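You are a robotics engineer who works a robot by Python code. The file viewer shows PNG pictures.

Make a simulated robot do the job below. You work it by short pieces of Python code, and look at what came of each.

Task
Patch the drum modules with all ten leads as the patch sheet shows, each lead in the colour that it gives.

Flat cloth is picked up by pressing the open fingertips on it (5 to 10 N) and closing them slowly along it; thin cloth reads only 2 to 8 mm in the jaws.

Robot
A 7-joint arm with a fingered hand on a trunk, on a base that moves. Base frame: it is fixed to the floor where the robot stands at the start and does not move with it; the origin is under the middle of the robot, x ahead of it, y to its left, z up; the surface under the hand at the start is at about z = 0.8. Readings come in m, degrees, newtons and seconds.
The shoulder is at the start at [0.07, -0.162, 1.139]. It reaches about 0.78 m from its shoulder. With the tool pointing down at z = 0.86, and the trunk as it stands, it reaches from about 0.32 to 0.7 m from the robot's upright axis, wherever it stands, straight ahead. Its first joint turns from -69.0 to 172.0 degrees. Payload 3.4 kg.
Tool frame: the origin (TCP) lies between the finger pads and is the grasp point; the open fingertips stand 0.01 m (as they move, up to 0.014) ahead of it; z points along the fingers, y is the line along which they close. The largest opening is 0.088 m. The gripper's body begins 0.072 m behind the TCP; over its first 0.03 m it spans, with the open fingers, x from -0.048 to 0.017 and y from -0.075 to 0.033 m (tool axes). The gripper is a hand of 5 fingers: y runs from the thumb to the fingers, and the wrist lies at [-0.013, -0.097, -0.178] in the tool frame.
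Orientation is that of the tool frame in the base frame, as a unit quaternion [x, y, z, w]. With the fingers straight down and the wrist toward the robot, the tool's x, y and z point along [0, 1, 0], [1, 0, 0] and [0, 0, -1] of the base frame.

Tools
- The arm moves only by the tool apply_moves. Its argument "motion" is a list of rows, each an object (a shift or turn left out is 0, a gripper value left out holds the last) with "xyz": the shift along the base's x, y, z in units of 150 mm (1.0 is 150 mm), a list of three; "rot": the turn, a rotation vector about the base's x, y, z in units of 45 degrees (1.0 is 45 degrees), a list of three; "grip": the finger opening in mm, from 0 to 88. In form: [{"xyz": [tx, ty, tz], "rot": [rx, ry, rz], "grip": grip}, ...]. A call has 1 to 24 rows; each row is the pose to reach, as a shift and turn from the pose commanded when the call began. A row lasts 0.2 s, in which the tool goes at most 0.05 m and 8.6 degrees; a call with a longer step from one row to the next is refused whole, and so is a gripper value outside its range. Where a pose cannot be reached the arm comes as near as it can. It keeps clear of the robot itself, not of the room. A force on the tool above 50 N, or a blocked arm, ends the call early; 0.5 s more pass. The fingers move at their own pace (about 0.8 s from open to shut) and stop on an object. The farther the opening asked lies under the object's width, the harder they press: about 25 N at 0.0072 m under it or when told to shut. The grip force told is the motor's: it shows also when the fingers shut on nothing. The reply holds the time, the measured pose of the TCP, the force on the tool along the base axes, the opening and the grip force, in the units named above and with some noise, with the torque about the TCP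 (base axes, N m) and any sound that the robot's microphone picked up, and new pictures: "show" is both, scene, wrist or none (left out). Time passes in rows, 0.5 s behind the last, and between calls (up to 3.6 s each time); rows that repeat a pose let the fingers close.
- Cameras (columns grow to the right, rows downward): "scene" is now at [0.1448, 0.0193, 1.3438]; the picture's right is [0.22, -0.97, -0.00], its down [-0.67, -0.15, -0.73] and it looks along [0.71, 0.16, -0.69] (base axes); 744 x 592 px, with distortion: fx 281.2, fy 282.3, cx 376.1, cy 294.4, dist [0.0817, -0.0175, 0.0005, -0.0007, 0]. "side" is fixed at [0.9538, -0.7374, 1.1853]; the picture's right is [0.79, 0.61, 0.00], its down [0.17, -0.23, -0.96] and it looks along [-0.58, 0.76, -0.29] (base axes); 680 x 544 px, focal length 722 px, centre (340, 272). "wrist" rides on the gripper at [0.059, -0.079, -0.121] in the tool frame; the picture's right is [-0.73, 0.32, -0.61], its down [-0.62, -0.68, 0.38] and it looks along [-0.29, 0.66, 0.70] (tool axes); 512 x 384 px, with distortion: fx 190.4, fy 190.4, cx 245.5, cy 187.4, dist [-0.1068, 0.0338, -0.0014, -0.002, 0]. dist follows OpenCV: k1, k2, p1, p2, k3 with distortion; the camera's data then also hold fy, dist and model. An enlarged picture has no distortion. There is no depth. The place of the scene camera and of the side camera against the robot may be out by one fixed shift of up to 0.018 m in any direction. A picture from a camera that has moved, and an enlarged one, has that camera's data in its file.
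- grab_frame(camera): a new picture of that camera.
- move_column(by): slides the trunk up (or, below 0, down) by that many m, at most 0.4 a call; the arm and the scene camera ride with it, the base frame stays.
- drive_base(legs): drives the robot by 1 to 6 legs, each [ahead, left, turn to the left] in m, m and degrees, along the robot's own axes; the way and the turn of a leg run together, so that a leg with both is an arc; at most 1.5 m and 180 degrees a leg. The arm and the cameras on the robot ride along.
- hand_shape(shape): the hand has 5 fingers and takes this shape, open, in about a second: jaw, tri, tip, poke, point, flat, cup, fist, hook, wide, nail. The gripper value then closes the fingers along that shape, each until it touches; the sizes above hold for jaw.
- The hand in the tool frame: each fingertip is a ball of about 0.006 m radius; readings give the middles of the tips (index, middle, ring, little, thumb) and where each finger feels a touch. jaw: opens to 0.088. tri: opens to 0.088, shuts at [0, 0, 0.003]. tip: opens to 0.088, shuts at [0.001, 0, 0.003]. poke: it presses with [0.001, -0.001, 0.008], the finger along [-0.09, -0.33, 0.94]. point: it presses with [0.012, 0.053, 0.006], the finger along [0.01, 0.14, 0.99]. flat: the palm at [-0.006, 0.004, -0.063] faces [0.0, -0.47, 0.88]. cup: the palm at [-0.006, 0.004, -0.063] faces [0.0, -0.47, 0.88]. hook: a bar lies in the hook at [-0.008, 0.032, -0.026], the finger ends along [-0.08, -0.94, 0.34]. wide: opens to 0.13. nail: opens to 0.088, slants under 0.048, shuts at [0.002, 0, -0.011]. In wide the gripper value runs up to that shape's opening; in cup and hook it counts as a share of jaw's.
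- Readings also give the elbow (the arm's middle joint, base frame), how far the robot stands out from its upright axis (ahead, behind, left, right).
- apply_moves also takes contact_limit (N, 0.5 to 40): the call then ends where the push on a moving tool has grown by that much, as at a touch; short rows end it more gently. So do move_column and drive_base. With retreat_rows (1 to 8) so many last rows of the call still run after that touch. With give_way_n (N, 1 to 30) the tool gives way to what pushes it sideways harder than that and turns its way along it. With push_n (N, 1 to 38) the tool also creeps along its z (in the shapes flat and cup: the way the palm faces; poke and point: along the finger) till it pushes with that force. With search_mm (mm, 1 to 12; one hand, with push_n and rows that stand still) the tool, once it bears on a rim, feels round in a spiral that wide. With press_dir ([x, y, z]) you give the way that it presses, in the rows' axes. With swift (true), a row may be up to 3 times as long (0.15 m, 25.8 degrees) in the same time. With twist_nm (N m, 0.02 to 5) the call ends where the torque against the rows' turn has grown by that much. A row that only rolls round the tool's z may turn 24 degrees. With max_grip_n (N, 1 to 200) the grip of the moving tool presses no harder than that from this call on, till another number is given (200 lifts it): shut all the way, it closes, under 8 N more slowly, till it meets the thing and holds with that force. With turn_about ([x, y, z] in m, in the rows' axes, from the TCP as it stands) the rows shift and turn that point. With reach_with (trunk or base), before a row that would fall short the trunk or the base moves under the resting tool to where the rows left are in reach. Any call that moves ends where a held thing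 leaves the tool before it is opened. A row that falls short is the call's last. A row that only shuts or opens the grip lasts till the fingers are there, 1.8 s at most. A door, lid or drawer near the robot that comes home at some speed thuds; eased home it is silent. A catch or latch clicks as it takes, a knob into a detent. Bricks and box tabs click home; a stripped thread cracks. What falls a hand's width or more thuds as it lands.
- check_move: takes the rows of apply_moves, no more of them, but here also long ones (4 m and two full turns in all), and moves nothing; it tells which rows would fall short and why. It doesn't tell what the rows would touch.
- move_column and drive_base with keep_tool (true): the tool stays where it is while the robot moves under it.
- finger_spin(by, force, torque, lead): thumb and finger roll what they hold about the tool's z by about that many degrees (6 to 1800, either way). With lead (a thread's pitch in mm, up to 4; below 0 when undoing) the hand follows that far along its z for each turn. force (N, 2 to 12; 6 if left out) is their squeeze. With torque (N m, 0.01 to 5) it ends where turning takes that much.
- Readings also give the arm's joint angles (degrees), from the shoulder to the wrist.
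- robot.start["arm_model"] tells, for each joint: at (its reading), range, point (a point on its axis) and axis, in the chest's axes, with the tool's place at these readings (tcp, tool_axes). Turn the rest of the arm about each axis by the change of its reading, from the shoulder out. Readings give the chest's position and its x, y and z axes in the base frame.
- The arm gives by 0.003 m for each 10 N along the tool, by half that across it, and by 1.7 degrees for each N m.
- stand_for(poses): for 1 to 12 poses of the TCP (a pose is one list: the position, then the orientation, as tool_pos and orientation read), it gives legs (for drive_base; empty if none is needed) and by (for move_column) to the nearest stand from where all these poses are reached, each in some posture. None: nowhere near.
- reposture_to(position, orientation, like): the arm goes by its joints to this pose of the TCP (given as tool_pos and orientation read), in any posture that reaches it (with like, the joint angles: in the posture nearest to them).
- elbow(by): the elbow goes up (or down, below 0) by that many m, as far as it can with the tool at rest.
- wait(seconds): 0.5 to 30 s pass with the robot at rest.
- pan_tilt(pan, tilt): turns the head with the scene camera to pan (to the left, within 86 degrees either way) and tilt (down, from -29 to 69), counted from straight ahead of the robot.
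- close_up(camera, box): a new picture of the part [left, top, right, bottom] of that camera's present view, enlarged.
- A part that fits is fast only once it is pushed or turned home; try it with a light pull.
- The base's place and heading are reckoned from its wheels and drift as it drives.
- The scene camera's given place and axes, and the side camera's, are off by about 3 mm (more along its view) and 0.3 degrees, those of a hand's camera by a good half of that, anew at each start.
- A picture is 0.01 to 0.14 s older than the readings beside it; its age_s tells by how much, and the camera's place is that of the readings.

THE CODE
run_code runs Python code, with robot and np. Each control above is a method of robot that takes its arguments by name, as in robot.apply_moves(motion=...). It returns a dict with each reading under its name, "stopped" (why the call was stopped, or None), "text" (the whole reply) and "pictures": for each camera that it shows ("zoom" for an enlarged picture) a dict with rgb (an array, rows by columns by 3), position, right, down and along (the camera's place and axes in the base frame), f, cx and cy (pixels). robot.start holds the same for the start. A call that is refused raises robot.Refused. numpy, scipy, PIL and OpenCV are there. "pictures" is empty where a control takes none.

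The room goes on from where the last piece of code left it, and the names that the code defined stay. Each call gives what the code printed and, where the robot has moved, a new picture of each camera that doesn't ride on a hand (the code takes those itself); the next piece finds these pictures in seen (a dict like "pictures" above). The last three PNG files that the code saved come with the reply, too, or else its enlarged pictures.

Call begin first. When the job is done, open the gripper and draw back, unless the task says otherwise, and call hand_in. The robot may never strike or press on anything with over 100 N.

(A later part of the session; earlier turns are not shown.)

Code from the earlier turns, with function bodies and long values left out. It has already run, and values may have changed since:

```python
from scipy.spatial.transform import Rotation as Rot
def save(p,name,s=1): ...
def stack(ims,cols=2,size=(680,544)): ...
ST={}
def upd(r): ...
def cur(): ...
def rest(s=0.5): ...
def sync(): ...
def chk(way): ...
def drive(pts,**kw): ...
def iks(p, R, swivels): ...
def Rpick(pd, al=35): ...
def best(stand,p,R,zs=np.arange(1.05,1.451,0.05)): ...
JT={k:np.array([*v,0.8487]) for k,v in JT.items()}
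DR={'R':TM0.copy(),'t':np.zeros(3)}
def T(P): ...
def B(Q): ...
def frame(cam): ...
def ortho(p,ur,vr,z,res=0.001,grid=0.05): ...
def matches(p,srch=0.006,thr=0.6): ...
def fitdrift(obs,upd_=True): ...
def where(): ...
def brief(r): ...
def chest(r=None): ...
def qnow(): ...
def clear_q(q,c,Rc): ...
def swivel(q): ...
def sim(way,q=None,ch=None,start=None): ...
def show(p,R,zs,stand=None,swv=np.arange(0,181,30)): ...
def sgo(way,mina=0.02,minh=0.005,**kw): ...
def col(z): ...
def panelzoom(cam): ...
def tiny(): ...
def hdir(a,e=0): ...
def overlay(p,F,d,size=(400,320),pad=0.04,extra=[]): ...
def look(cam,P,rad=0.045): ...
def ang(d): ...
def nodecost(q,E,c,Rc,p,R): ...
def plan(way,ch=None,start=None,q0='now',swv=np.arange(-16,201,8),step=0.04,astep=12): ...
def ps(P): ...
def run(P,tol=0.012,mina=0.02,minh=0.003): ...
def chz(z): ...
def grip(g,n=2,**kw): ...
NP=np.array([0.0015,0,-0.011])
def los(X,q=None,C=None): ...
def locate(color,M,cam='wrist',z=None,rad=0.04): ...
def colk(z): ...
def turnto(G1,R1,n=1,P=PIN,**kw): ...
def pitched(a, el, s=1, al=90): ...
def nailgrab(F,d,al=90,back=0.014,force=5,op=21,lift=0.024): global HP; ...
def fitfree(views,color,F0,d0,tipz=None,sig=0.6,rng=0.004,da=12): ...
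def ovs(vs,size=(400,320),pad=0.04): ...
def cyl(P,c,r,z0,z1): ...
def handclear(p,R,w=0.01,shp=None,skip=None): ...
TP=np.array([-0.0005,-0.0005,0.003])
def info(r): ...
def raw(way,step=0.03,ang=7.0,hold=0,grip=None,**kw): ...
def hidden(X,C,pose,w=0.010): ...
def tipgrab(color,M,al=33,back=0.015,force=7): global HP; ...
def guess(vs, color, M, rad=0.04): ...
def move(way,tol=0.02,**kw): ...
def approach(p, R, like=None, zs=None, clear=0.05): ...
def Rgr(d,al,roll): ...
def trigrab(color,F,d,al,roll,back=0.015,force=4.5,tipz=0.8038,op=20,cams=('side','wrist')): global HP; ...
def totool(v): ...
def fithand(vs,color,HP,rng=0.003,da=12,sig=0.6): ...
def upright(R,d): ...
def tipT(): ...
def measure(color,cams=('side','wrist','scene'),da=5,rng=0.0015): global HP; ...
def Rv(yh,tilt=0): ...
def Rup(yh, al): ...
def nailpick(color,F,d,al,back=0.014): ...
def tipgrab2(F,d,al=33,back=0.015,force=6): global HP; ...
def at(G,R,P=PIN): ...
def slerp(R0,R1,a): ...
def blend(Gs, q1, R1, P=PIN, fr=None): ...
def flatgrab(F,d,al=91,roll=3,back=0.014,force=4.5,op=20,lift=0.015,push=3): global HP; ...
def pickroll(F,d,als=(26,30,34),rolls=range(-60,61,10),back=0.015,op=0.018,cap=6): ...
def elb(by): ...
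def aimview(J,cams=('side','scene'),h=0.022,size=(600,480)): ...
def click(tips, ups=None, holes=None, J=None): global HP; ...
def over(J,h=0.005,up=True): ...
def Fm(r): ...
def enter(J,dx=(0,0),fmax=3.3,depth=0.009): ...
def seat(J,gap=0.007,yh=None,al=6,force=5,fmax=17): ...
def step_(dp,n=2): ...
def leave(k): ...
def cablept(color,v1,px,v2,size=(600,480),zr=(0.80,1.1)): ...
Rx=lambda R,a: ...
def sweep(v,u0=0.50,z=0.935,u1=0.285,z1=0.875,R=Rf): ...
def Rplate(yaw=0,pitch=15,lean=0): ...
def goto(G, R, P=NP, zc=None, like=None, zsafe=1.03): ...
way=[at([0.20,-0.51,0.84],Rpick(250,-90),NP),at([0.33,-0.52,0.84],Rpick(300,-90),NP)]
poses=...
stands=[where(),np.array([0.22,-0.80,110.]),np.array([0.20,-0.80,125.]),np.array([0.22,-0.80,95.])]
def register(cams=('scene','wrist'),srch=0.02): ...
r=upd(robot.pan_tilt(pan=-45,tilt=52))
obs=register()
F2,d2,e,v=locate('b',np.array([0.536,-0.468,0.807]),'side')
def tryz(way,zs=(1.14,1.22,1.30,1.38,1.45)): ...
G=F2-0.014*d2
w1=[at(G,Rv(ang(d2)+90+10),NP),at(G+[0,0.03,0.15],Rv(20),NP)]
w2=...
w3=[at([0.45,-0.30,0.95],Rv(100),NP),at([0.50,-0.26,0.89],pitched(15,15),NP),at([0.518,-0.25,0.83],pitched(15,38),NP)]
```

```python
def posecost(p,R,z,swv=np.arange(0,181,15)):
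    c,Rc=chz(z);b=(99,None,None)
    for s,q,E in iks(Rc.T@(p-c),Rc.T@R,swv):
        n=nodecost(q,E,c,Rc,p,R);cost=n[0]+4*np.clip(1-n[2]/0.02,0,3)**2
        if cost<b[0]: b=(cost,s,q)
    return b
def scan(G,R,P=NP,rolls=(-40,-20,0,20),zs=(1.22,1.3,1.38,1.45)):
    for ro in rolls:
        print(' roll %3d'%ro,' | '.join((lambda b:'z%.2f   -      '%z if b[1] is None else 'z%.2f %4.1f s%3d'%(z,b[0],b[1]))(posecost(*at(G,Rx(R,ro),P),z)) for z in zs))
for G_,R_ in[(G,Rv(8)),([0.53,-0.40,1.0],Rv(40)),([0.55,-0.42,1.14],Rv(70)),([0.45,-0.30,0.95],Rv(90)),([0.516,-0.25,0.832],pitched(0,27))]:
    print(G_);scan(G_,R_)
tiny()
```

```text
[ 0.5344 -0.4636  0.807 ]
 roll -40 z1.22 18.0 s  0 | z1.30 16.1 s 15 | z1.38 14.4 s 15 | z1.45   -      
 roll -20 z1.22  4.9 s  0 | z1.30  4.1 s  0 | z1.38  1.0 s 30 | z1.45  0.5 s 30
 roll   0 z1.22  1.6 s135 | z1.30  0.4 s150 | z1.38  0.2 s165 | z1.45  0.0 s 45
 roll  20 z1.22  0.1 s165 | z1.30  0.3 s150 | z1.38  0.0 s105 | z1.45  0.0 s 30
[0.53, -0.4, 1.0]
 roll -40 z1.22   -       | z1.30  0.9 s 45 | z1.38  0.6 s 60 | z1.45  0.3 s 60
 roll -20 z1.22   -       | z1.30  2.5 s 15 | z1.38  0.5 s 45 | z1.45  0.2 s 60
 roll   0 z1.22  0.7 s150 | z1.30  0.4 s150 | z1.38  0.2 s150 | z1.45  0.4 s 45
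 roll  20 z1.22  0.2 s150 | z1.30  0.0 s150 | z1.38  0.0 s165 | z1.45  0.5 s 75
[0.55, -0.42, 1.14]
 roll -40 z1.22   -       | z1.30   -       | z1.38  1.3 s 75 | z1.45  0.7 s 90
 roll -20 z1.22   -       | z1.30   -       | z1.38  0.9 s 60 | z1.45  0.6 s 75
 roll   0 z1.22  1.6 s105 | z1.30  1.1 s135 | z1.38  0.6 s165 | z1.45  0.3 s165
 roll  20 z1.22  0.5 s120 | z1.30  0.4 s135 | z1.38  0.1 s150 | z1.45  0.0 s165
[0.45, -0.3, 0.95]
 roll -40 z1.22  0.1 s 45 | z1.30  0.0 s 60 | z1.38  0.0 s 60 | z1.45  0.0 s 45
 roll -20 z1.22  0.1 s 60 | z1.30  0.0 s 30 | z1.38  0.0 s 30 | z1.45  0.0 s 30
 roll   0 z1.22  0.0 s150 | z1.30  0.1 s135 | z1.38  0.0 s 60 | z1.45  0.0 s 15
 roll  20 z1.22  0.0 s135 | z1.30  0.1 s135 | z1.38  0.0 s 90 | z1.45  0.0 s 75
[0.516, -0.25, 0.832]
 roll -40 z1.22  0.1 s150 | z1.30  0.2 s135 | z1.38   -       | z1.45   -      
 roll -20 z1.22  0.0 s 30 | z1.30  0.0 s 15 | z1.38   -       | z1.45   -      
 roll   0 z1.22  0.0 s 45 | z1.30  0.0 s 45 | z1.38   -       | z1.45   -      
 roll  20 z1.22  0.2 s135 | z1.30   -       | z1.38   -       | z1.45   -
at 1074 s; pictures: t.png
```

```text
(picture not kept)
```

```python
def reach(G,R,P=NP,zs=(1.22,1.26,1.30,1.34,1.38,1.42),up=0.12,minsw=90):
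    # choose trunk and posture for the working pose, then travel to `up` above it
    p,_=at(G,R,P);cand=[]
    for z in zs:
        c,Rc=chz(z)
        for s,q,E in iks(Rc.T@(p-c),Rc.T@R,np.arange(minsw,181,10)):
            n=nodecost(q,E,c,Rc,p,R);S2=iks(Rc.T@(p+[0,0,up]-c),Rc.T@R,[s])
            if not S2: continue
            _,q2,E2=min(S2,key=lambda t:abs(t[1]-q).sum());n2=nodecost(q2,E2,c,Rc,p+[0,0,up],R)
            cand.append((n[0]+n2[0]+abs(q2-q).max()*0.5+0.03*abs(q2-qnow()).sum()+abs(z-chest()[0][2])*1.5,z,s,np.degrees(q),np.degrees(q2)))
    cost,z,s,q,q2=min(cand,key=lambda c:c[0]);print('reach z %.2f sw %d cost %.1f'%(z,s,cost),q.round(0))
    return goto(np.array(G)+[0,0,up],R,P,zc=z,like=q2)
reach(G,Rv(5),zs=(1.34,1.38))
def nailpick(color,F,d,al=90,back=0.014,dyaw=0,op=21):
    R=Rpick(ang(d)+dyaw,al);G=F-back*d
    sgo(turnto(G+[0,0,0.042],R,P=NP),quiet=True,grip=op,hold=1,step=0.02)
    F,d,e,v=locate(color,G);ST['im']=overlay(v,F,d);assert e<0.6,e
    G=F-back*d;d_=hdir(ang(d)+dyaw);print(handclear(*at(G,Rpick(ang(d_),al),NP),op/1e3,'nail')[:3])
    return nailgrab(G+back*d_,d_,al,back,op=op)
nailpick('b',F2,d2,90,dyaw=5)
way=[at([0.53,-0.42,1.0],Rx(Rv(35),12),NP),at([0.55,-0.40,1.12],Rx(Rv(65),15),NP),at([0.585,-0.47,1.15],Rx(Rv(75),15),NP)]
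print(ps(plan(way)));r=move(way);info(r)
save(stack([ST['im'],look('side',np.array([0.53,-0.42,0.98]),0.25)],2,(500,400)),'a.png')
```

```text
reach z 1.38 sw 150 cost 1.7 [  28.   60. -106.   83. -147.   61.   -3.]
clock: 1080.8
tool_pos: [0.6716, -0.1321, 0.9142]
orientation: [0.45, 0.893, -0.002, 0.003]
force: [0.8, 0.4, -0.1]
wrist_torque: [0.02, 0.0, -0.03]
grip_width: 0.0226
grasp_force: 0.1
shape: nail
fingertips: [[0.0022, 0.0175, -0.0107], [-0.0074, -0.0036, -0.04], [-0.0211, -0.0067, -0.0465], [-0.0298, -0.0074, -0.0516], [0.0015, -0.0177, -0.0115]]
joint angles: [64.3, -0.9, 138.5, 111.2, -12.7, -30.5, -46.6]
elbow: [0.3869, -0.262, 1.235]
trunk travel left (down, up): [-0.874, 0.066]
robot x, y, heading: [0.5721, -0.597, 146.1]
stands out: [0.414, 0.261, 0.261, 0.493]
chest position: [0.5736, -0.5951, 1.3884]
chest axes: [[-0.8321, 0.5546, -0.0004], [-0.5546, -0.8321, 0.0016], [0.0006, 0.0016, 1.0]]
head pan, tilt: [-44.9, 52.1]
Traceback (most recent call last):
  File "code164", line 13, in <module>
    reach(G,Rv(5),zs=(1.34,1.38))
    ~~~~~^^^^^^^^^^^^^^^^^^^^^^^^
  File "code164", line 12, in reach
    return goto(np.array(G)+[0,0,up],R,P,zc=z,like=q2)
  File "code158", line 7, in goto
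    return approach(*at(G,R,P),like=like)
  File "code78", line 16, in approach
    if r['stopped'] or np.degrees(abs(qnow()-qq)).max()>20: print(r['text']);raise RuntimeError('hop failed')
                                                                             ^^^^^^^^^^^^^^^^^^^^^^^^^^^^^^^^
RuntimeError: hop failed
at 1081 s; pictures: scene, side
```

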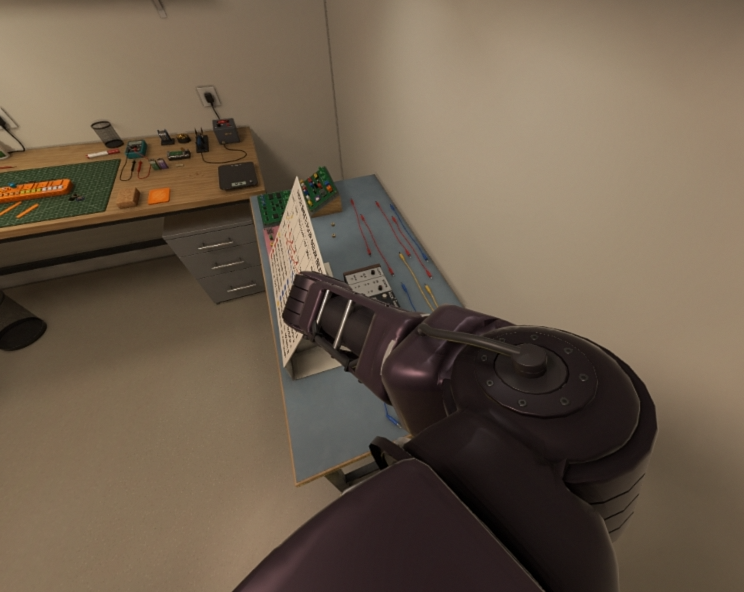

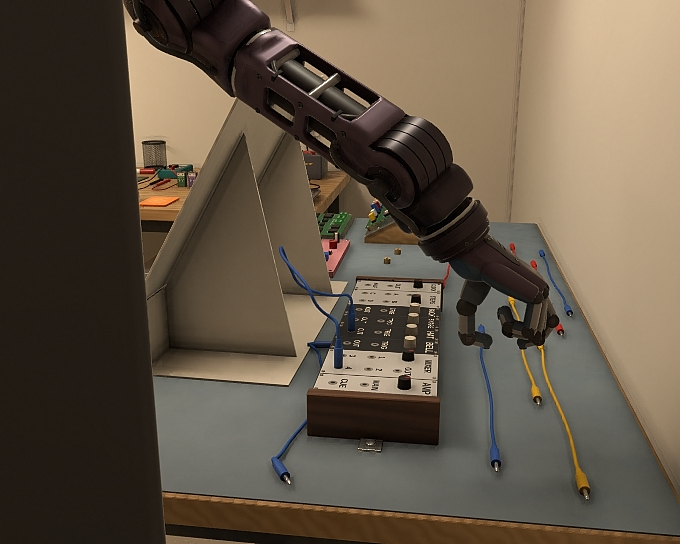

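```python
print(swivel(qnow()),clear_q(qnow(),*chest()),T(ST['r']['elbow']),cur()[0])
p,R=cur();show(p,R,[1.38],swv=np.arange(-90,181,15))
tiny()
```

```text
-100.71376646716485 (np.float64(0.07687944235366787), np.float64(0.12007868745172817)) [ 0.224  -0.4286  1.2381] [ 0.5349 -0.465   0.9173]
 z 1.38 sw -90 [ 60.  -6. 131. 113. -22. -35. -31.] cl 0.082 self 0.083 m 16
 z 1.38 sw -90 [ 60.  -6. 131. 113. 158.  35. 149.] cl 0.082 self 0.083 m 6
 z 1.38 sw -75 [ 50. -13. 120. 113. -31. -41. -11.] cl 0.111 self 0.057 m 9
 z 1.38 sw 150 [  66.   77. -138.  113. -146.   71.   -0.] cl 0.080 self 0.198 m 8
at 1081 s; pictures: t.png
```

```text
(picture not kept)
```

```python
SW=np.arange(-128,201,8)
G=F2-0.014*d2
w=[at(G,Rv(3),NP)];print('down',sim(w),chk(w)[:100])
for z in(1.38,1.45):
    P=plan([at([0.53,-0.44,0.92],Rx(Rv(25),10),NP),at([0.53,-0.42,1.0],Rx(Rv(60),10),NP),at([0.55,-0.40,1.12],Rx(Rv(80),10),NP)],ch=chz(z),start=at(G,Rv(3),NP),q0=np.radians(sim(w,ch=chz(z),start=(cur()[0]+[0,0,z-1.388],cur()[1]))['q']),swv=SW);print(z,ps(P))
    if P['ok']: print([round(swivel(q)) for q in P['qs']]);print(np.degrees(P['qs']).round(0))
    show(*at(G,Rv(3),NP),[z],swv=np.arange(-90,91,15))
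tiny()
```

```text
down {'q': array([ 48.,   2., 142.,  80.,  -7., -13., -42.]), 'arm': 0.072, 'hand': 0.024, 'marg': 5, 'err': 0.0, 'jump': 7, 'sw': -98} every row is in reach
fingertips at the last pose, as now bent (base frame): [[0.684, -0.122, 0.803]
1.38 {'ok': True, 'cost': 5.4, 'arm': 0.06, 'hand': 0.052, 'self': 0.071, 'marg': 11, 'jump': 20, 'q0': array([ 50.,  -3., 134.,  94., -18., -29., -34.]), 'q1': array([ 112.,   27.,  115.,  124.,  -60.,  -63., -128.])}
[-88, -88, -88, -88, -96, -104, -112, -120, -128, -128]
[[  50.   -3.  134.   94.  -18.  -29.  -34.]
 [  55.   -1.  132.  103.  -19.  -40.  -44.]
 [  60.    1.  130.  110.  -23.  -51.  -52.]
 [  62.    3.  128.  115.  -22.  -60.  -66.]
 [  70.    9.  130.  118.  -24.  -65.  -86.]
 [  78.   15.  131.  121.  -30.  -70. -103.]
 [  87.   20.  129.  123.  -37.  -69. -113.]
 [  97.   25.  125.  124.  -44.  -66. -122.]
 [ 108.   28.  121.  124.  -52.  -62. -128.]
 [ 112.   27.  115.  124.  -60.  -63. -128.]]
 z 1.38 sw -90 [ 46.  -2. 136.  83. -21. -16. -22.] cl 0.024 self 0.063 m 11
 z 1.38 sw -75 [ 39.  -8. 123.  83. -38. -22.   7.] cl 0.024 self 0.040 m 14
 z 1.38 sw -60 [ 31. -12. 110.  83. -45. -29.  25.] cl 0.024 self 0.016 m 10
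 z 1.38 sw -60 [  31.  -12.  110.   83.  135.   29. -155.] cl 0.024 self 0.016 m 10
 z 1.38 sw -15 [  3. -12.  68.  83. -41. -51.  62.] cl 0.024 self 0.001 m 11
 z 1.38 sw -15 [   3.  -12.   68.   83.  139.   51. -118.] cl 0.024 self 0.001 m 11
 z 1.38 sw   0 [ -5.  -7.  55.  83. -36. -58.  72.] cl 0.024 self 0.012 m 15
 z 1.38 sw   0 [  -5.   -7.   55.   83.  144.   58. -108.] cl 0.024 self 0.012 m 15
 z 1.38 sw  15 [-12.  -1.  42.  83. -31. -64.  82.] cl 0.024 self 0.027 m 17
 z 1.38 sw  15 [-12.  -1.  42.  83. 149.  64. -98.] cl 0.024 self 0.027 m 14
 z 1.38 sw  30 [-17.   6.  31.  83. -24. -69.  93.] cl 0.024 self 0.039 m 12
 z 1.38 sw  30 [-17.   6.  31.  83. 156.  69. -87.] cl 0.024 self 0.039 m 8
 z 1.38 sw  45 [-21.  15.  19.  83. -17. -73. 103.] cl 0.024 self 0.060 m 8
1.45 {'ok': True, 'cost': 6.3, 'arm': 0.099, 'hand': 0.052, 'self': 0.059, 'marg': 9, 'jump': 19, 'q0': array([ 42.,   1., 136.,  73., -17., -16., -32.]), 'q1': array([  96.,   28.,  126.,  118.,  -49.,  -68., -128.])}
[-88, -80, -80, -80, -80, -88, -96, -104, -112, -120]
[[  42.    1.  136.   73.  -17.  -16.  -32.]
 [  44.   -2.  130.   85.  -19.  -31.  -33.]
 [  48.   -1.  129.   95.  -19.  -43.  -43.]
 [  51.   -0.  129.  100.  -16.  -52.  -58.]
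 [  53.    2.  128.  105.  -16.  -61.  -72.]
 [  60.    8.  131.  109.  -20.  -68.  -90.]
 [  68.   14.  132.  112.  -26.  -71. -101.]
 [  77.   19.  131.  115.  -33.  -72. -111.]
 [  86.   24.  129.  117.  -40.  -71. -120.]
 [  96.   28.  126.  118.  -49.  -68. -128.]]
 z 1.45 sw -90 [ 36.   3. 138.  58. -67.  -3.  26.] cl 0.024 self 0.055 m 9
 z 1.45 sw -90 [  36.    3.  138.   58.  113.    3. -154.] cl 0.024 self 0.055 m 9
 z 1.45 sw -75 [ 31.  -1. 124.  58. -76. -10.  48.] cl 0.024 self 0.039 m 21
 z 1.45 sw -75 [  31.   -1.  124.   58.  104.   10. -132.] cl 0.024 self 0.039 m 21
 z 1.45 sw -60 [ 25.  -4. 111.  58. -72. -18.  57.] cl 0.024 self 0.026 m 18
 z 1.45 sw -60 [  25.   -4.  111.   58.  108.   18. -123.] cl 0.024 self 0.026 m 18
 z 1.45 sw -45 [ 18.  -6.  97.  58. -66. -25.  65.] cl 0.024 self 0.018 m 17
 z 1.45 sw -45 [  18.   -6.   97.   58.  114.   25. -115.] cl 0.024 self 0.018 m 17
 z 1.45 sw -30 [ 12.  -6.  83.  58. -60. -32.  72.] cl 0.024 self 0.017 m 17
 z 1.45 sw -30 [  12.   -6.   83.   58.  120.   32. -108.] cl 0.024 self 0.017 m 17
 z 1.45 sw -15 [  5.  -4.  69.  58. -53. -39.  79.] cl 0.024 self 0.023 m 18
 z 1.45 sw -15 [   5.   -4.   69.   58.  127.   39. -101.] cl 0.024 self 0.023 m 18
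 z 1.45 sw   0 [ -1.  -1.  55.  58. -46. -44.  87.] cl 0.024 self 0.031 m 22
 z 1.45 sw   0 [ -1.  -1.  55.  58. 134.  44. -93.] cl 0.024 self 0.031 m 22
 z 1.45 sw  15 [ -6.   4.  42.  58. -39. -50.  95.] cl 0.024 self 0.042 m 26
 z 1.45 sw  15 [ -6.   4.  42.  58. 141.  50. -85.] cl 0.024 self 0.042 m 22
 z 1.45 sw  30 [ -9.   9.  29.  58. -31. -54. 103.] cl 0.024 self 0.055 m 26
 z 1.45 sw  30 [ -9.   9.  29.  58. 149.  54. -77.] cl 0.024 self 0.055 m 14
 z 1.45 sw  45 [-12.  15.  16.  58. -23. -58. 112.] cl 0.024 self 0.070 m 23
 z 1.45 sw  45 [-12.  15.  16.  58. 157.  58. -68.] cl 0.024 self 0.070 m 6
 z 1.45 sw  60 [-13.  22.   2.  58. -14. -60. 120.] cl 0.024 self 0.085 m 20
 z 1.45 sw  75 [-13.  28. -11.  58.  -6. -61. 129.] cl 0.024 self 0.101 m 19
 z 1.45 sw  90 [-10.  35. -26.  58.   3. -62. 138.] cl 0.024 self 0.115 m 19
at 1081 s; pictures: scene, side, t.png
```

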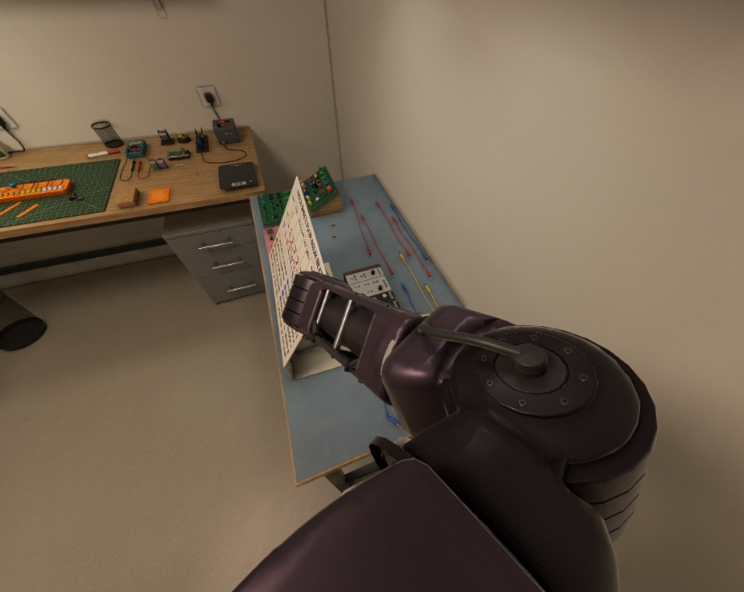

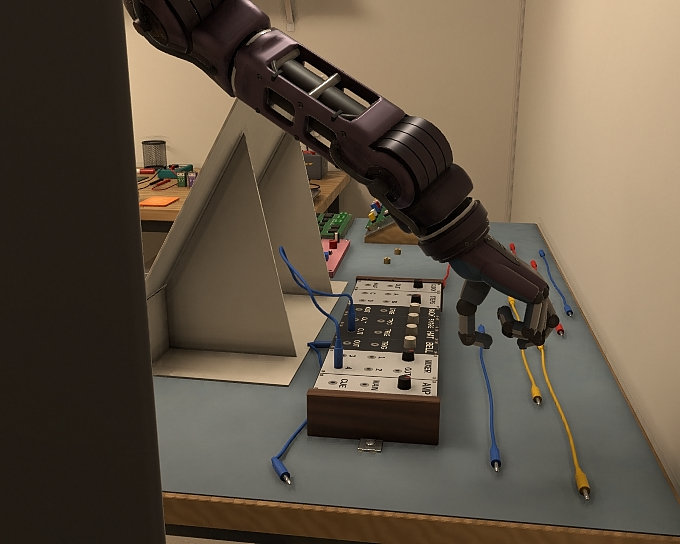

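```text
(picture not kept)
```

```python
def hop(p,R,q,tol=15):
    r=upd(robot.reposture_to(position=[float(x) for x in B(p)],orientation=[float(x) for x in Rot.from_matrix(DR['R'].T@R).as_quat()],like=[float(x) for x in np.degrees(q)]));sync()
    if r['stopped'] or np.degrees(abs(qnow()-q)).max()>tol: print(r['text'],np.degrees(q).round(0));raise RuntimeError('hop failed')
    ST['cmd']=(np.array(p),R);return r
def swing(sw1,dry=False,stepd=18):
    p,R=ST['cmd'];c,Rc=chest();s0=swivel(qnow());n=int(np.ceil(abs(sw1-s0)/stepd));q=qnow();L=[]
    for s in np.linspace(s0,sw1,n+1)[1:]:
        S=iks(Rc.T@(p-c),Rc.T@R,[s]);assert S,'none at %d'%s
        _,qn,E=min(S,key=lambda t:abs(t[1]-q).max());nc=nodecost(qn,E,c,Rc,p,R);j=np.degrees(abs(qn-q)).max();q=qn;L.append(q)
        if dry: print(round(s),np.degrees(q).round(0),np.round(nc[1:],3),round(j))
        else: assert nc[1]>0.025 and nc[3]>0.015 and nc[4]>9 and j<60,(s,nc,j)
    if not dry:
        for q in L: r=hop(p,R,q)
        brief(r)
col(1.445)
sgo([at([0.55,-0.34,0.93],Rv(25),NP)])
swing(60,True)
tiny()
```

```text
t=1084 tcp [ 0.5516 -0.3405  0.9186] F [ 0.2  0.3 -0.6] w 0.0226 g 0.0 elb [ 0.27  -0.434  1.265] q [57, 6, 132, 80, -21, -21, -50] 
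-81 [ 49.   0. 118.  80. -33. -27. -23.] [ 0.088  0.106  0.077 23.108] 27
-63 [ 39.  -4. 104.  80. -37. -34.  -4.] [ 0.108  0.106  0.054 19.39 ] 20
-46 [ 29.  -5.  89.  80. -37. -42.  12.] [ 0.135  0.106  0.034 18.281] 16
-28 [ 18.  -3.  74.  80. -34. -49.  26.] [ 0.158  0.106  0.027 19.892] 15
-10 [  9.   1.  59.  80. -30. -55.  39.] [ 0.175  0.106  0.036 24.063] 14
7 [  1.   7.  46.  80. -24. -61.  52.] [ 0.184  0.106  0.054 20.186] 14
25 [ -6.  16.  33.  80. -17. -65.  65.] [ 0.19   0.106  0.075 15.955] 13
42 [-11.  25.  20.  80.  -9. -68.  78.] [ 0.181  0.106  0.099 13.2  ] 13
60 [-14.  35.   8.  80.  -1. -69.  91.] [ 0.141  0.106  0.125 12.072] 13
at 1084 s; pictures: scene, side, t.png
```

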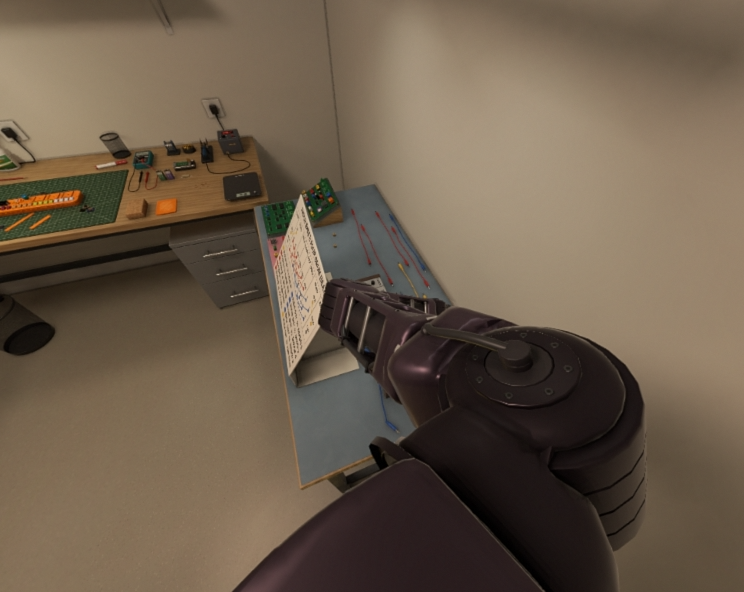

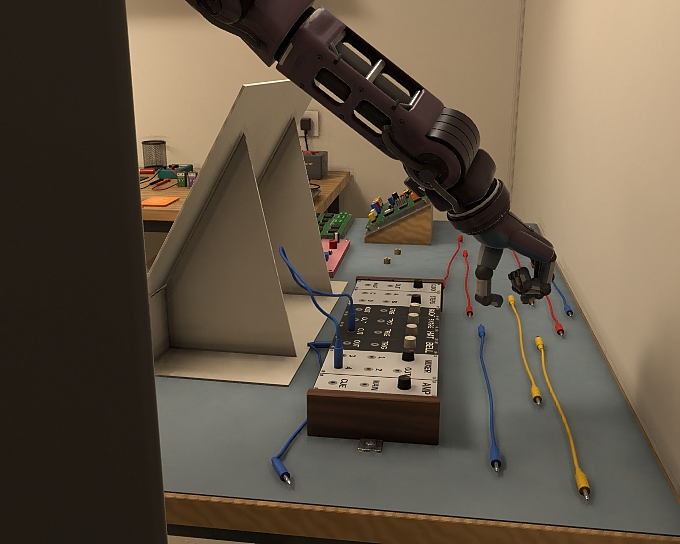

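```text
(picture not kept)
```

```python
swing(60)
def move(way,tol=0.02,step=0.025,ang=6,rows=True,**kw):
    s=sim(way)
    if rows and s['err']<0.001 and s['marg']>=6 and s['jump']<30 and s['arm']>0.03 and s['hand']>0.004 and -10<s['sw']<135 and chk(way).startswith('every row'):
        return sgo(way,step=step,ang=ang,minh=0.003)
    P=plan(way,swv=np.arange(-16,137,8),**kw)
    if not P['ok'] or P['jump']>50 or P['marg']<5: raise RuntimeError('no plan %s | sim %s'%(ps(P),s))
    print('planner');return run(P,tol=tol)
def nailpick(color,F,d,al=90,back=0.014,dyaw=0,op=21):
    R=Rpick(ang(d)+dyaw,al);G=F-back*d
    sgo(turnto(G+[0,0,0.042],R,P=NP),quiet=True,grip=op,hold=1,step=0.02)
    F,d,e,v=locate(color,G);ST['im']=overlay(v,F,d);assert e<0.6,e
    G=F-back*d;d_=hdir(ang(d)+dyaw);hc=handclear(*at(G,Rpick(ang(d_),al),NP),op/1e3,'nail');hc=[h for h in hc if h[1]!='mat'];print(hc[0]);assert hc[0][0]>1
    return nailgrab(G+back*d_,d_,al,back,op=op)
move([at(G+[0,0.02,0.07],Rv(12),NP)])
nailpick('b',F2,d2,90,dyaw=8)
way=[at([0.54,-0.43,0.90],Rx(Rv(35),5),NP),at([0.54,-0.39,1.0],Rx(Rv(70),5),NP),at([0.55,-0.37,1.12],Rx(Rv(85),0),NP),at([0.585,-0.45,1.15],Rx(Rv(85),-10),NP)]
print(sim(way),ps(plan(way,swv=np.arange(-16,137,8))))
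save(ST['im'],'a.png')
```

```text
clock: 1087.5
tool_pos: [0.6219, -0.0181, 0.9164]
orientation: [0.289, 0.957, 0.001, -0.001]
force: [-0.1, -0.1, 0.1]
wrist_torque: [-0.01, 0.04, -0.03]
grip_width: 0.0226
grasp_force: 0.1
shape: nail
fingertips: [[0.0022, 0.0175, -0.0107], [-0.0074, -0.0036, -0.04], [-0.0211, -0.0067, -0.0465], [-0.0298, -0.0074, -0.0516], [0.0015, -0.0177, -0.0115]]
joint angles: [5.2, 3.1, 53.8, 80.9, -27.4, -57.6, 44.4]
elbow: [0.5893, -0.3621, 1.1386]
trunk travel left (down, up): [-0.929, 0.011]
robot x, y, heading: [0.5721, -0.597, 146.1]
stands out: [0.359, 0.261, 0.261, 0.56]
chest position: [0.5742, -0.5956, 1.4433]
chest axes: [[-0.8322, 0.5545, 0.0001], [-0.5545, -0.8322, 0.0018], [0.0011, 0.0014, 1.0]]
head pan, tilt: [-44.9, 52.1] [ 29.  -5.  89.  80. -37. -42.  12.]
Traceback (most recent call last):
  File "code168", line 1, in <module>
    swing(60)
    ~~~~~^^^^
  File "code167", line 13, in swing
    for q in L: r=hop(p,R,q)
                  ~~~^^^^^^^
  File "code167", line 3, in hop
    if r['stopped'] or np.degrees(abs(qnow()-q)).max()>tol: print(r['text'],np.degrees(q).round(0));raise RuntimeError('hop failed')
                                                                                                    ^^^^^^^^^^^^^^^^^^^^^^^^^^^^^^^^
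RuntimeError: hop failed
at 1087 s; pictures: scene, side
```

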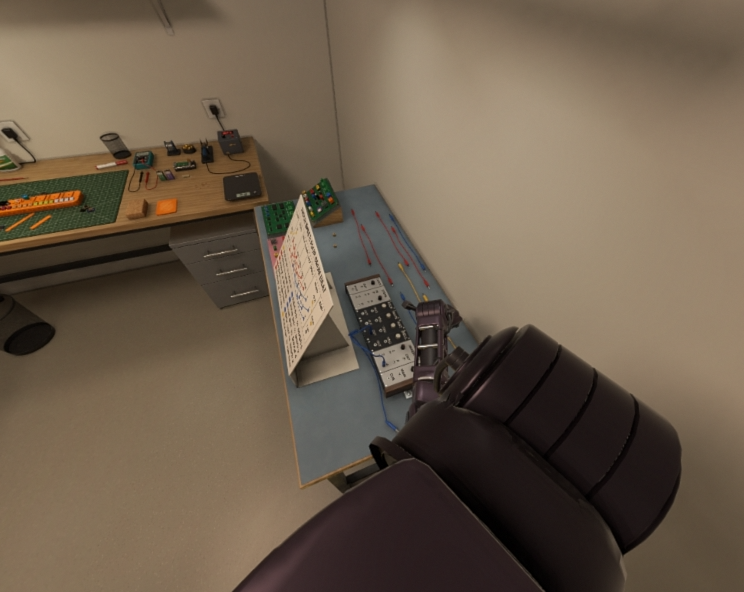

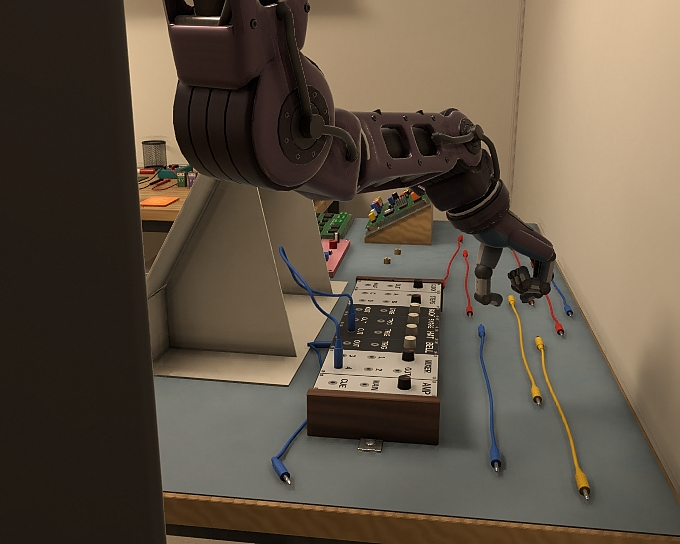

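```python
ST['cmd']=at([0.55,-0.34,0.93],Rv(25),NP);swing(60)
def move(way,tol=0.02,step=0.025,ang=6,rows=True,**kw):
    s=sim(way)
    if rows and s['err']<0.001 and s['marg']>=6 and s['jump']<30 and s['arm']>0.03 and s['hand']>0.004 and -10<s['sw']<135 and chk(way).startswith('every row'):
        return sgo(way,step=step,ang=ang,minh=0.003)
    P=plan(way,swv=np.arange(8,137,8),**kw)
    if not P['ok'] or P['jump']>50 or P['marg']<5: raise RuntimeError('no plan %s | sim %s'%(ps(P),s))
    print('planner');return run(P,tol=tol)
def nailpick(color,F,d,al=90,back=0.014,dyaw=0,op=21):
    R=Rpick(ang(d)+dyaw,al);G=F-back*d
    sgo(turnto(G+[0,0,0.042],R,P=NP),quiet=True,grip=op,hold=1,step=0.02)
    F,d,e,v=locate(color,G);ST['im']=overlay(v,F,d);assert e<0.6,e
    G=F-back*d;d_=hdir(ang(d)+dyaw);hc=handclear(*at(G,Rpick(ang(d_),al),NP),op/1e3,'nail');hc=[h for h in hc if h[1]!='mat'];print(hc[0]);assert hc[0][0]>1
    return nailgrab(G+back*d_,d_,al,back,op=op)
move([at(G+[0,0.02,0.07],Rv(12),NP)])
nailpick('b',F2,d2,90,dyaw=8)
way=[at([0.54,-0.43,0.90],Rx(Rv(35),5),NP),at([0.54,-0.39,1.0],Rx(Rv(70),5),NP),at([0.55,-0.37,1.12],Rx(Rv(85),0),NP),at([0.585,-0.45,1.15],Rx(Rv(85),-10),NP)]
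print(sim(way),ps(plan(way,swv=np.arange(8,137,8))))
save(ST['im'],'a.png')
```

```text
t=1092 tcp [ 0.5507 -0.3428  0.9195] F [ 0.2 -0.5 -0.1] w 0.0226 g 0.1 elb [ 0.508 -0.635  1.196] q [-15, 36, 6, 81, -1, -70, 92] 
t=1094 tcp [ 0.5324 -0.4453  0.8668] F [-0.2 -0.8  0.3] w 0.0226 g 0.1 elb [ 0.484 -0.703  1.176] q [-23, 25, 8, 84, -10, -72, 107] 
plug mid [ 0.5336 -0.4671  0.807 ] ang -89.6 err 0.25
(16.2, 'cheek', [4, -37, -40])
touch [ 0.5353 -0.4647  0.8102] True
w 0.0057 g 5.1 F [0.4 0.  0.5] tips [[3.3, 7.7, -10.4], [2.4, -11.0, -12.5]] touch [[4.2, 2.9, -9.8], [1.6, -6.6, -11.4]]  
{'q': array([-66.,  25.,  60., 124.,  55., -41.,   9.]), 'arm': 0.02, 'hand': 0.056, 'marg': 0, 'err': 0.0, 'jump': 12, 'sw': 82} {'ok': True, 'cost': 3.1, 'arm': 0.074, 'hand': 0.06, 'self': 0.058, 'marg': 14, 'jump': 16, 'q0': array([-24.,  24.,   8.,  79., -11., -62., 104.]), 'q1': array([-52.,  18.,  65., 124.,  57., -55.,  -4.])}
at 1102 s; pictures: scene, side, a.png
```

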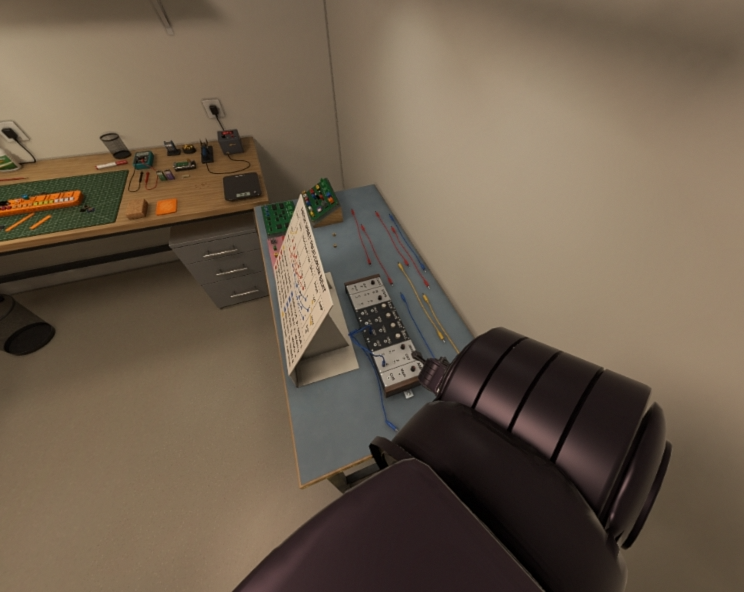

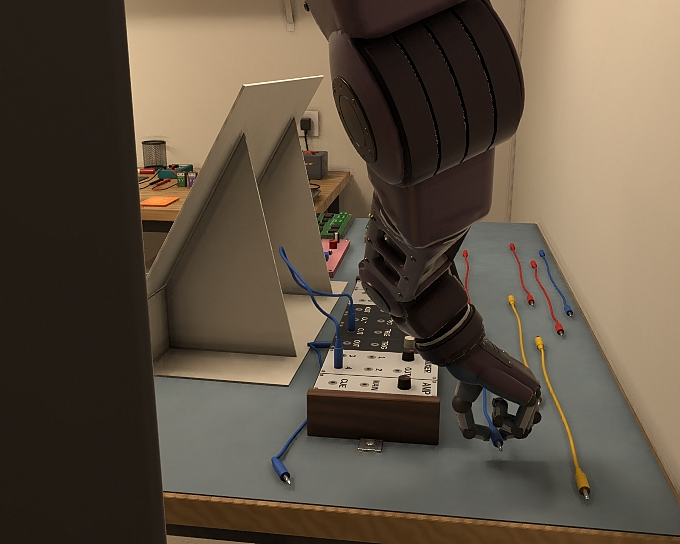

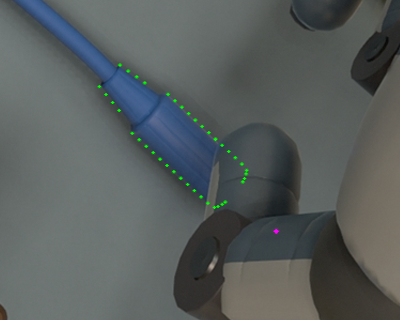

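```python
r=move(way[:2]);info(r)
r=move(way[2:],rows=False);info(r)
rest(1.5)
save(stack([frame('wrist'),look('scene',np.array([0.54,-0.42,0.9]),0.22)],2,(500,400)),'a.png')
```

```text
t=1105 tcp [ 0.5413 -0.3903  0.9892] F [ 0.7  1.  -0.4] w 0.0057 g 5.1 elb [ 0.612 -0.67   1.326] q [-52, 58, 14, 105, 18, -43, 76] 
w 0.0057 g 5.1 F [ 0.7  1.  -0.4] tips [[3.6, 6.8, -10.9], [4.0, -11.3, -12.1]] touch [[2.9, 2.7, -10.5], [2.2, -7.5, -10.6]]  
planner
t=1108 tcp [ 0.5885 -0.4474  1.1381] F [ 1.4  0.1 -1.1] w 0.0037 g 5.0 elb [ 0.529 -0.83   1.265] q [-53, 18, 65, 125, 57, -54, -3] 
w 0.0037 g 5.0 F [ 1.4  0.1 -1.1] tips [[3.4, 6.5, -9.9], [2.2, -12.2, -10.9]] touch [[2.4, 1.7, -7.4], [1.9, -6.9, -10.2]]
at 1110 s; pictures: scene, side, a.png
```

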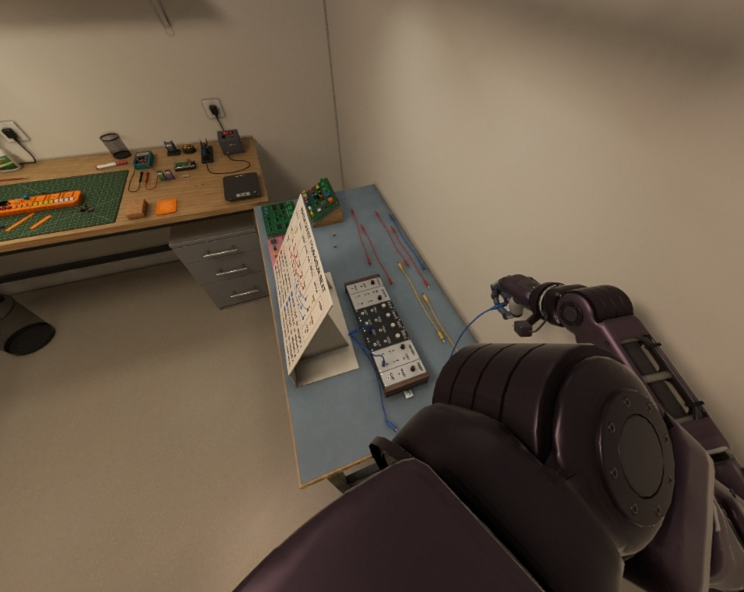

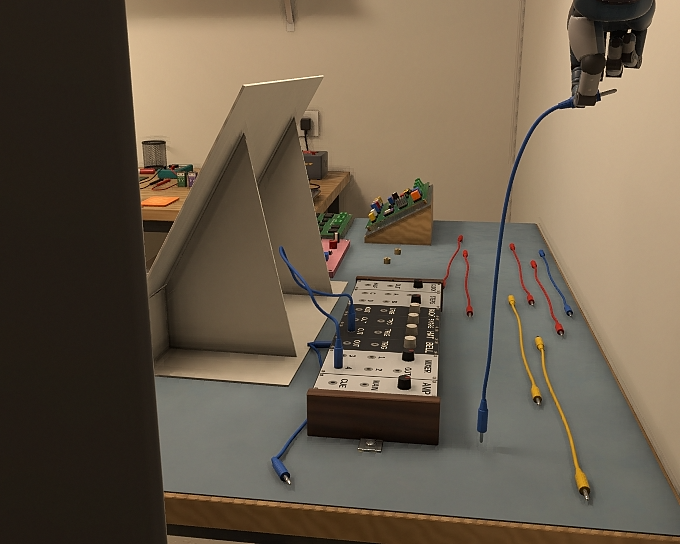

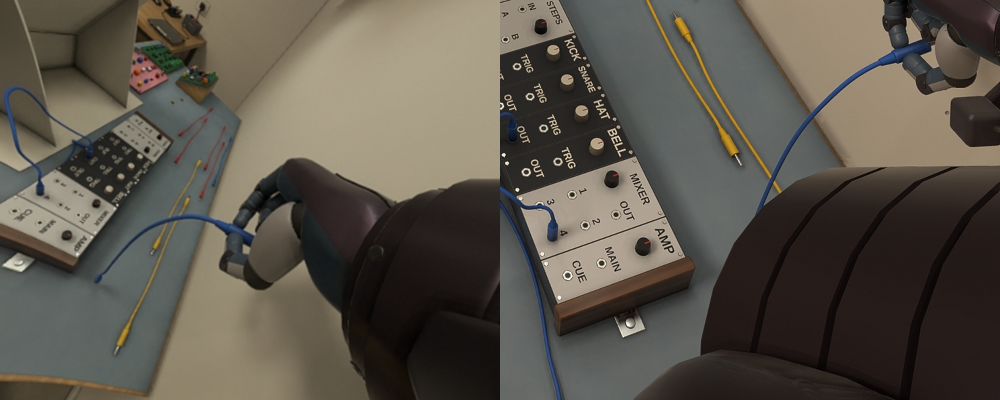

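```python
way=[at([0.595,-0.41,1.14],Rx(Rv(85),-10),NP),at([0.575,-0.39,1.10],Rx(Rv(85),-10),NP),at([0.52,-0.32,1.04],Rx(Rv(90),-5),NP),at([0.49,-0.26,0.97],Rv(90),NP)]
r=move(way,step=0.012);info(r)
print(los(np.array([0.48,-0.35,0.85])))
save(stack([frame('wrist'),look('scene',np.array([0.48,-0.35,0.88]),0.17)],2,(500,400)),'a.png')
```

```text
t=1116 tcp [ 0.4915 -0.2594  0.9582] F [-0.2 -0.8  0.1] w 0.0037 g 5.3 elb [ 0.484 -0.616  1.183] q [-7, 31, 23, 78, 33, -48, -2] 
w 0.0037 g 5.3 F [-0.2 -0.8  0.1] tips [[3.4, 6.5, -9.9], [2.6, -11.3, -12.1]] touch [[1.5, 2.4, -9.2], [1.8, -7.3, -10.0]]  
0.1430494142913106
at 1116 s; pictures: scene, side, a.png
```

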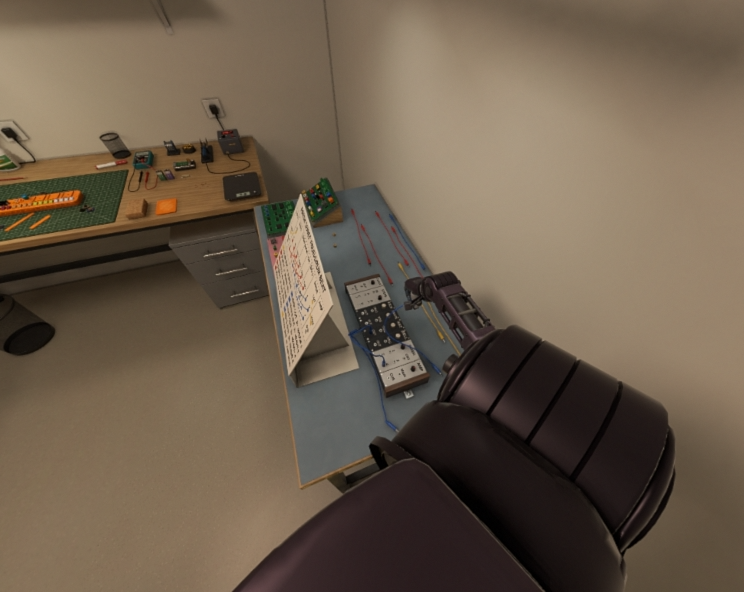

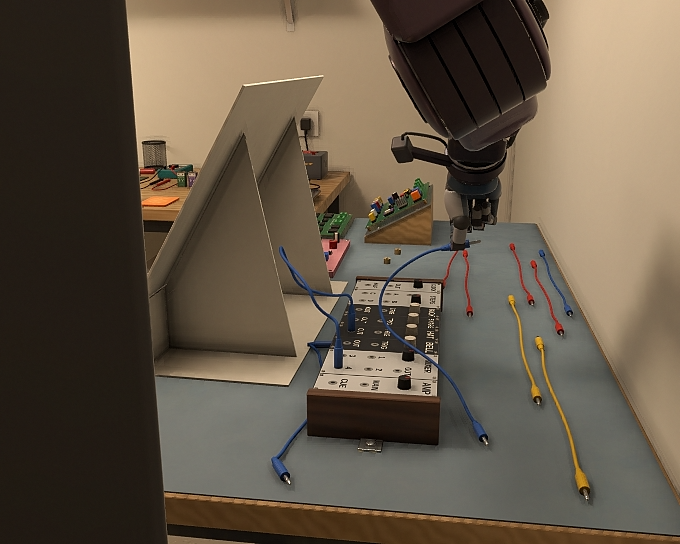

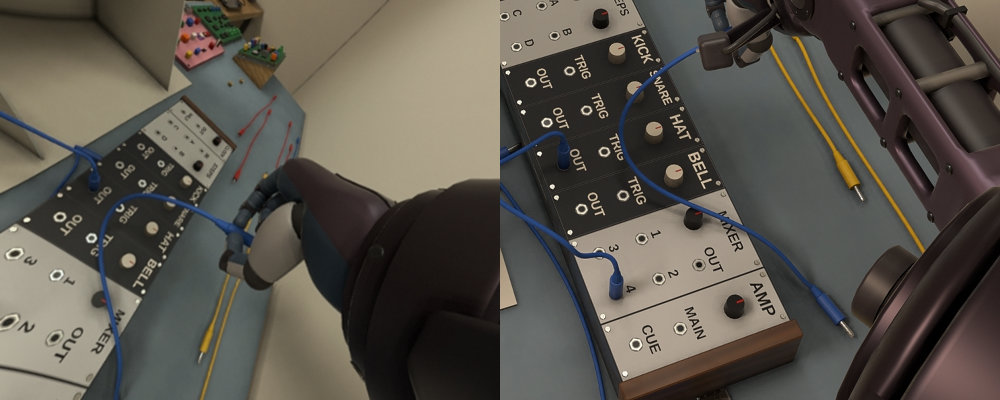

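```python
def lean(color,G,pd,pitch=34,zc=1.28,via=None):
    if zc and abs(chest()[0][2]-zc)>0.02: colk(zc)
    G=np.array(G);h=hdir(pd)
    move((via or [])+[at(G+[0,0,0.05]+0.004*h,pitched(pd,pitch*0.5),NP),at(G,pitched(pd,pitch),NP)],step=0.01,ang=4)
    i0=look('side',G,0.05);grip(20,4)
    p,R=ST['cmd'];raw([(p+0.012*h+[0,0,0.02],R),(p+0.015*h+[0,0,0.06],R)],step=0.008,hold=2)
    return i0
def fitlean(color,M,pd,cams=('side','scene','wrist'),el=-38,rng=0.008,da=25):
    M=np.array(M);vs=[look(c,M,0.05) for c in cams]
    try: F,d=guess([v for v in vs if v['cam']!='wrist'],color,M);assert np.linalg.norm(F-0.013*d-M)<0.04
    except Exception as e: print('guess failed',e);d=hdir(pd,el);F=M+0.013*d
    if d@hdir(pd,el)<0.5: F=F-0.013*d+0.013*hdir(pd,el);d=hdir(pd,el)
    F,d=fitfree(vs,color,F,d,tipz=0.8038,rng=rng,da=da);F,d=fitfree(vs,color,F,d,tipz=0.8038,rng=0.002,da=6)
    return F,d,ovs(vs,(400,320),0.05)
i0=lean('b',[0.518,-0.215,0.832],-3,36)
F1,d1,ims=fitlean('b',[0.515,-0.215,0.823],0)
F2,d2,ims2=fitlean('b',[0.515,-0.41,0.815],-60,cams=('side','scene'))
save(stack([i0]+ims+ims2,3,(400,320)),'a.png')
```

```text
planner
t=1127 tcp [ 0.5131 -0.2143  0.8231] F [ 0.2 -0.3  0.7] w 0.0038 g 4.7 elb [ 0.482 -0.511  1.076] q [17, 41, 38, 28, 74, -60, -43] 
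guess failed 
tip [ 0.5263 -0.1686  0.7987] ang 66.9 el -44.6 n 120 score 0.298 offs [ 0.8  2.5 -0.3  0.9  0.  -7.1]
tip [ 0.5223 -0.1654  0.8029] ang 74.9 el -34.7 n 107 score 0.226 offs [ 2.   0.6 -0.3 -1.5 -3.4  0.3]
tip [ 0.5504 -0.4391  0.8072] ang -101.4 el 28.7 n 80 score 0.445 offs [-0.2 -7.1  0.3  0.2]
tip [ 0.5506 -0.4388  0.8066] ang -101.3 el 28.7 n 80 score 0.440 offs [-0.3 -7.5  0.5  0.2]
at 1131 s; pictures: scene, side, a.png
```

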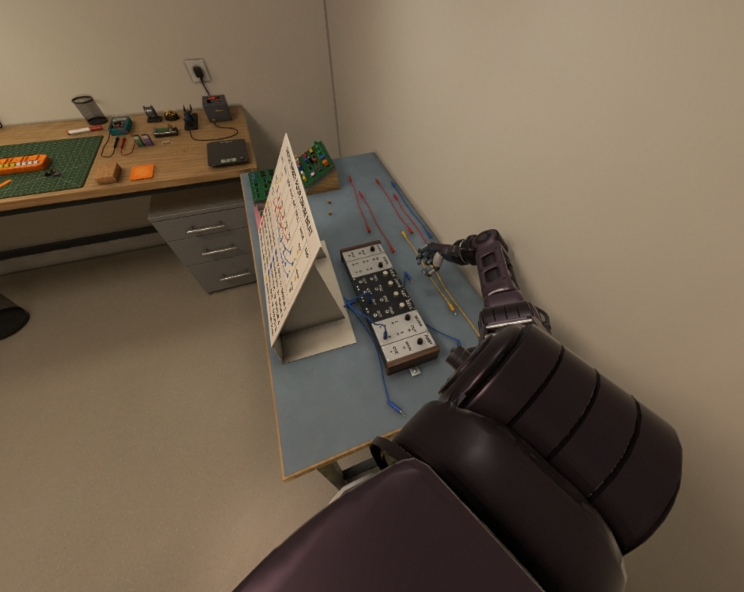

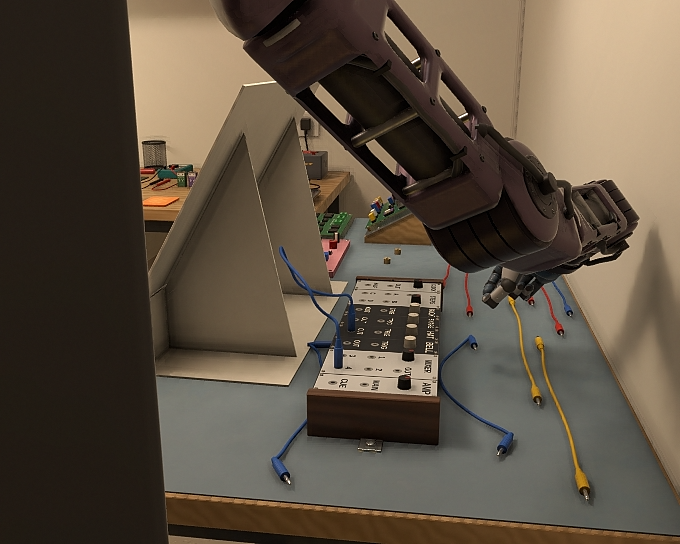

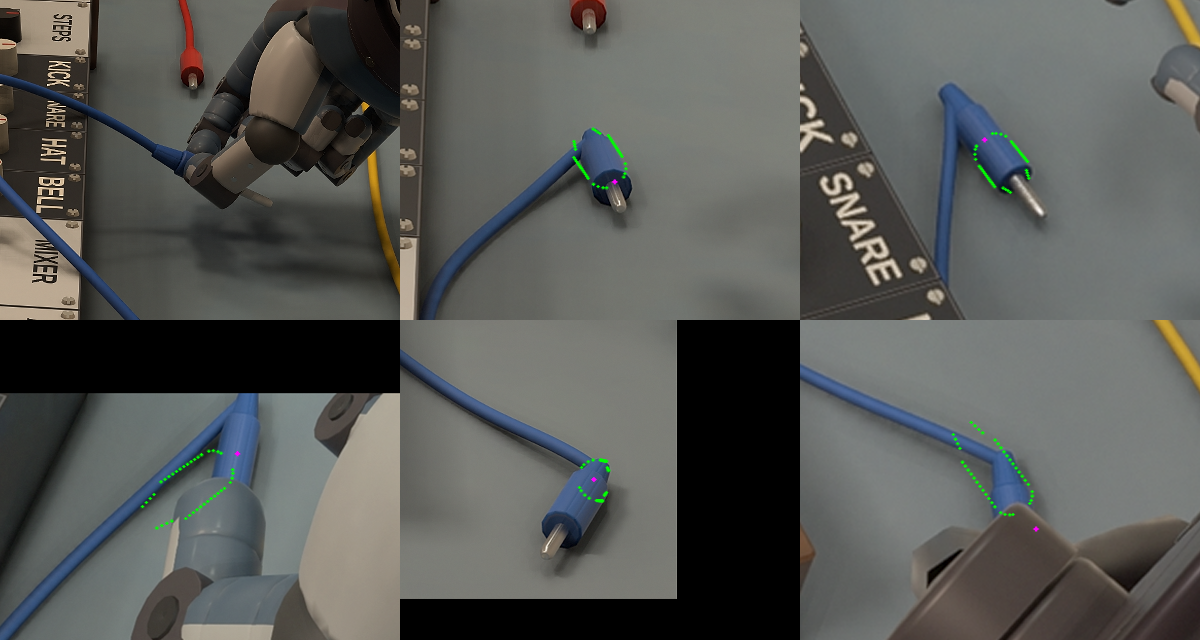

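```python
F2,d2,e,v=locate('b',np.array([0.545,-0.44,0.807]),'side')
G=F2-0.014*d2
p,R=cur();sgo([(p+[0,-0.03,0.04],R)],quiet=True)
move([at([0.54,-0.36,0.93],Rv(50),NP)])
col(1.44) if False else None
colk(1.44);print(swivel(qnow()))
for nm,(G_,R_,P_) in dict(pick=(G,Rv(0),NP),lean=([0.446,-0.48,0.832],pitched(258,32),NP),tri=([0.445,-0.48,0.822],Rgr(hdir(256,-42),30,0),TP),tri2=([0.445,-0.48,0.822],Rgr(hdir(256,-42),30,-25),TP),tri3=([0.445,-0.48,0.822],Rgr(hdir(270,-50),25,-15),TP)).items():
    print(nm);show(*at(G_,R_,P_),[1.44],swv=np.arange(20,131,20))
save(overlay(v,F2,d2),'a.png')
```

```text
plug mid [ 0.546  -0.4382  0.807 ] ang -109.5 err 0.40
Traceback (most recent call last):
  File "code173", line 3, in <module>
    p,R=cur();sgo([(p+[0,-0.03,0.04],R)],quiet=True)
              ~~~^^^^^^^^^^^^^^^^^^^^^^^^^^^^^^^^^^^
  File "code24", line 5, in sgo
    raise RuntimeError('unsafe path %s'%s)
RuntimeError: unsafe path {'q': array([ -5.,  41.,  44.,  68.,  75., -69., -14.]), 'arm': 0.013, 'hand': 0.043, 'marg': 12, 'err': 0.0, 'jump': 10, 'sw': 36}
at 1131 s; pictures: 1470_zoom.png
```

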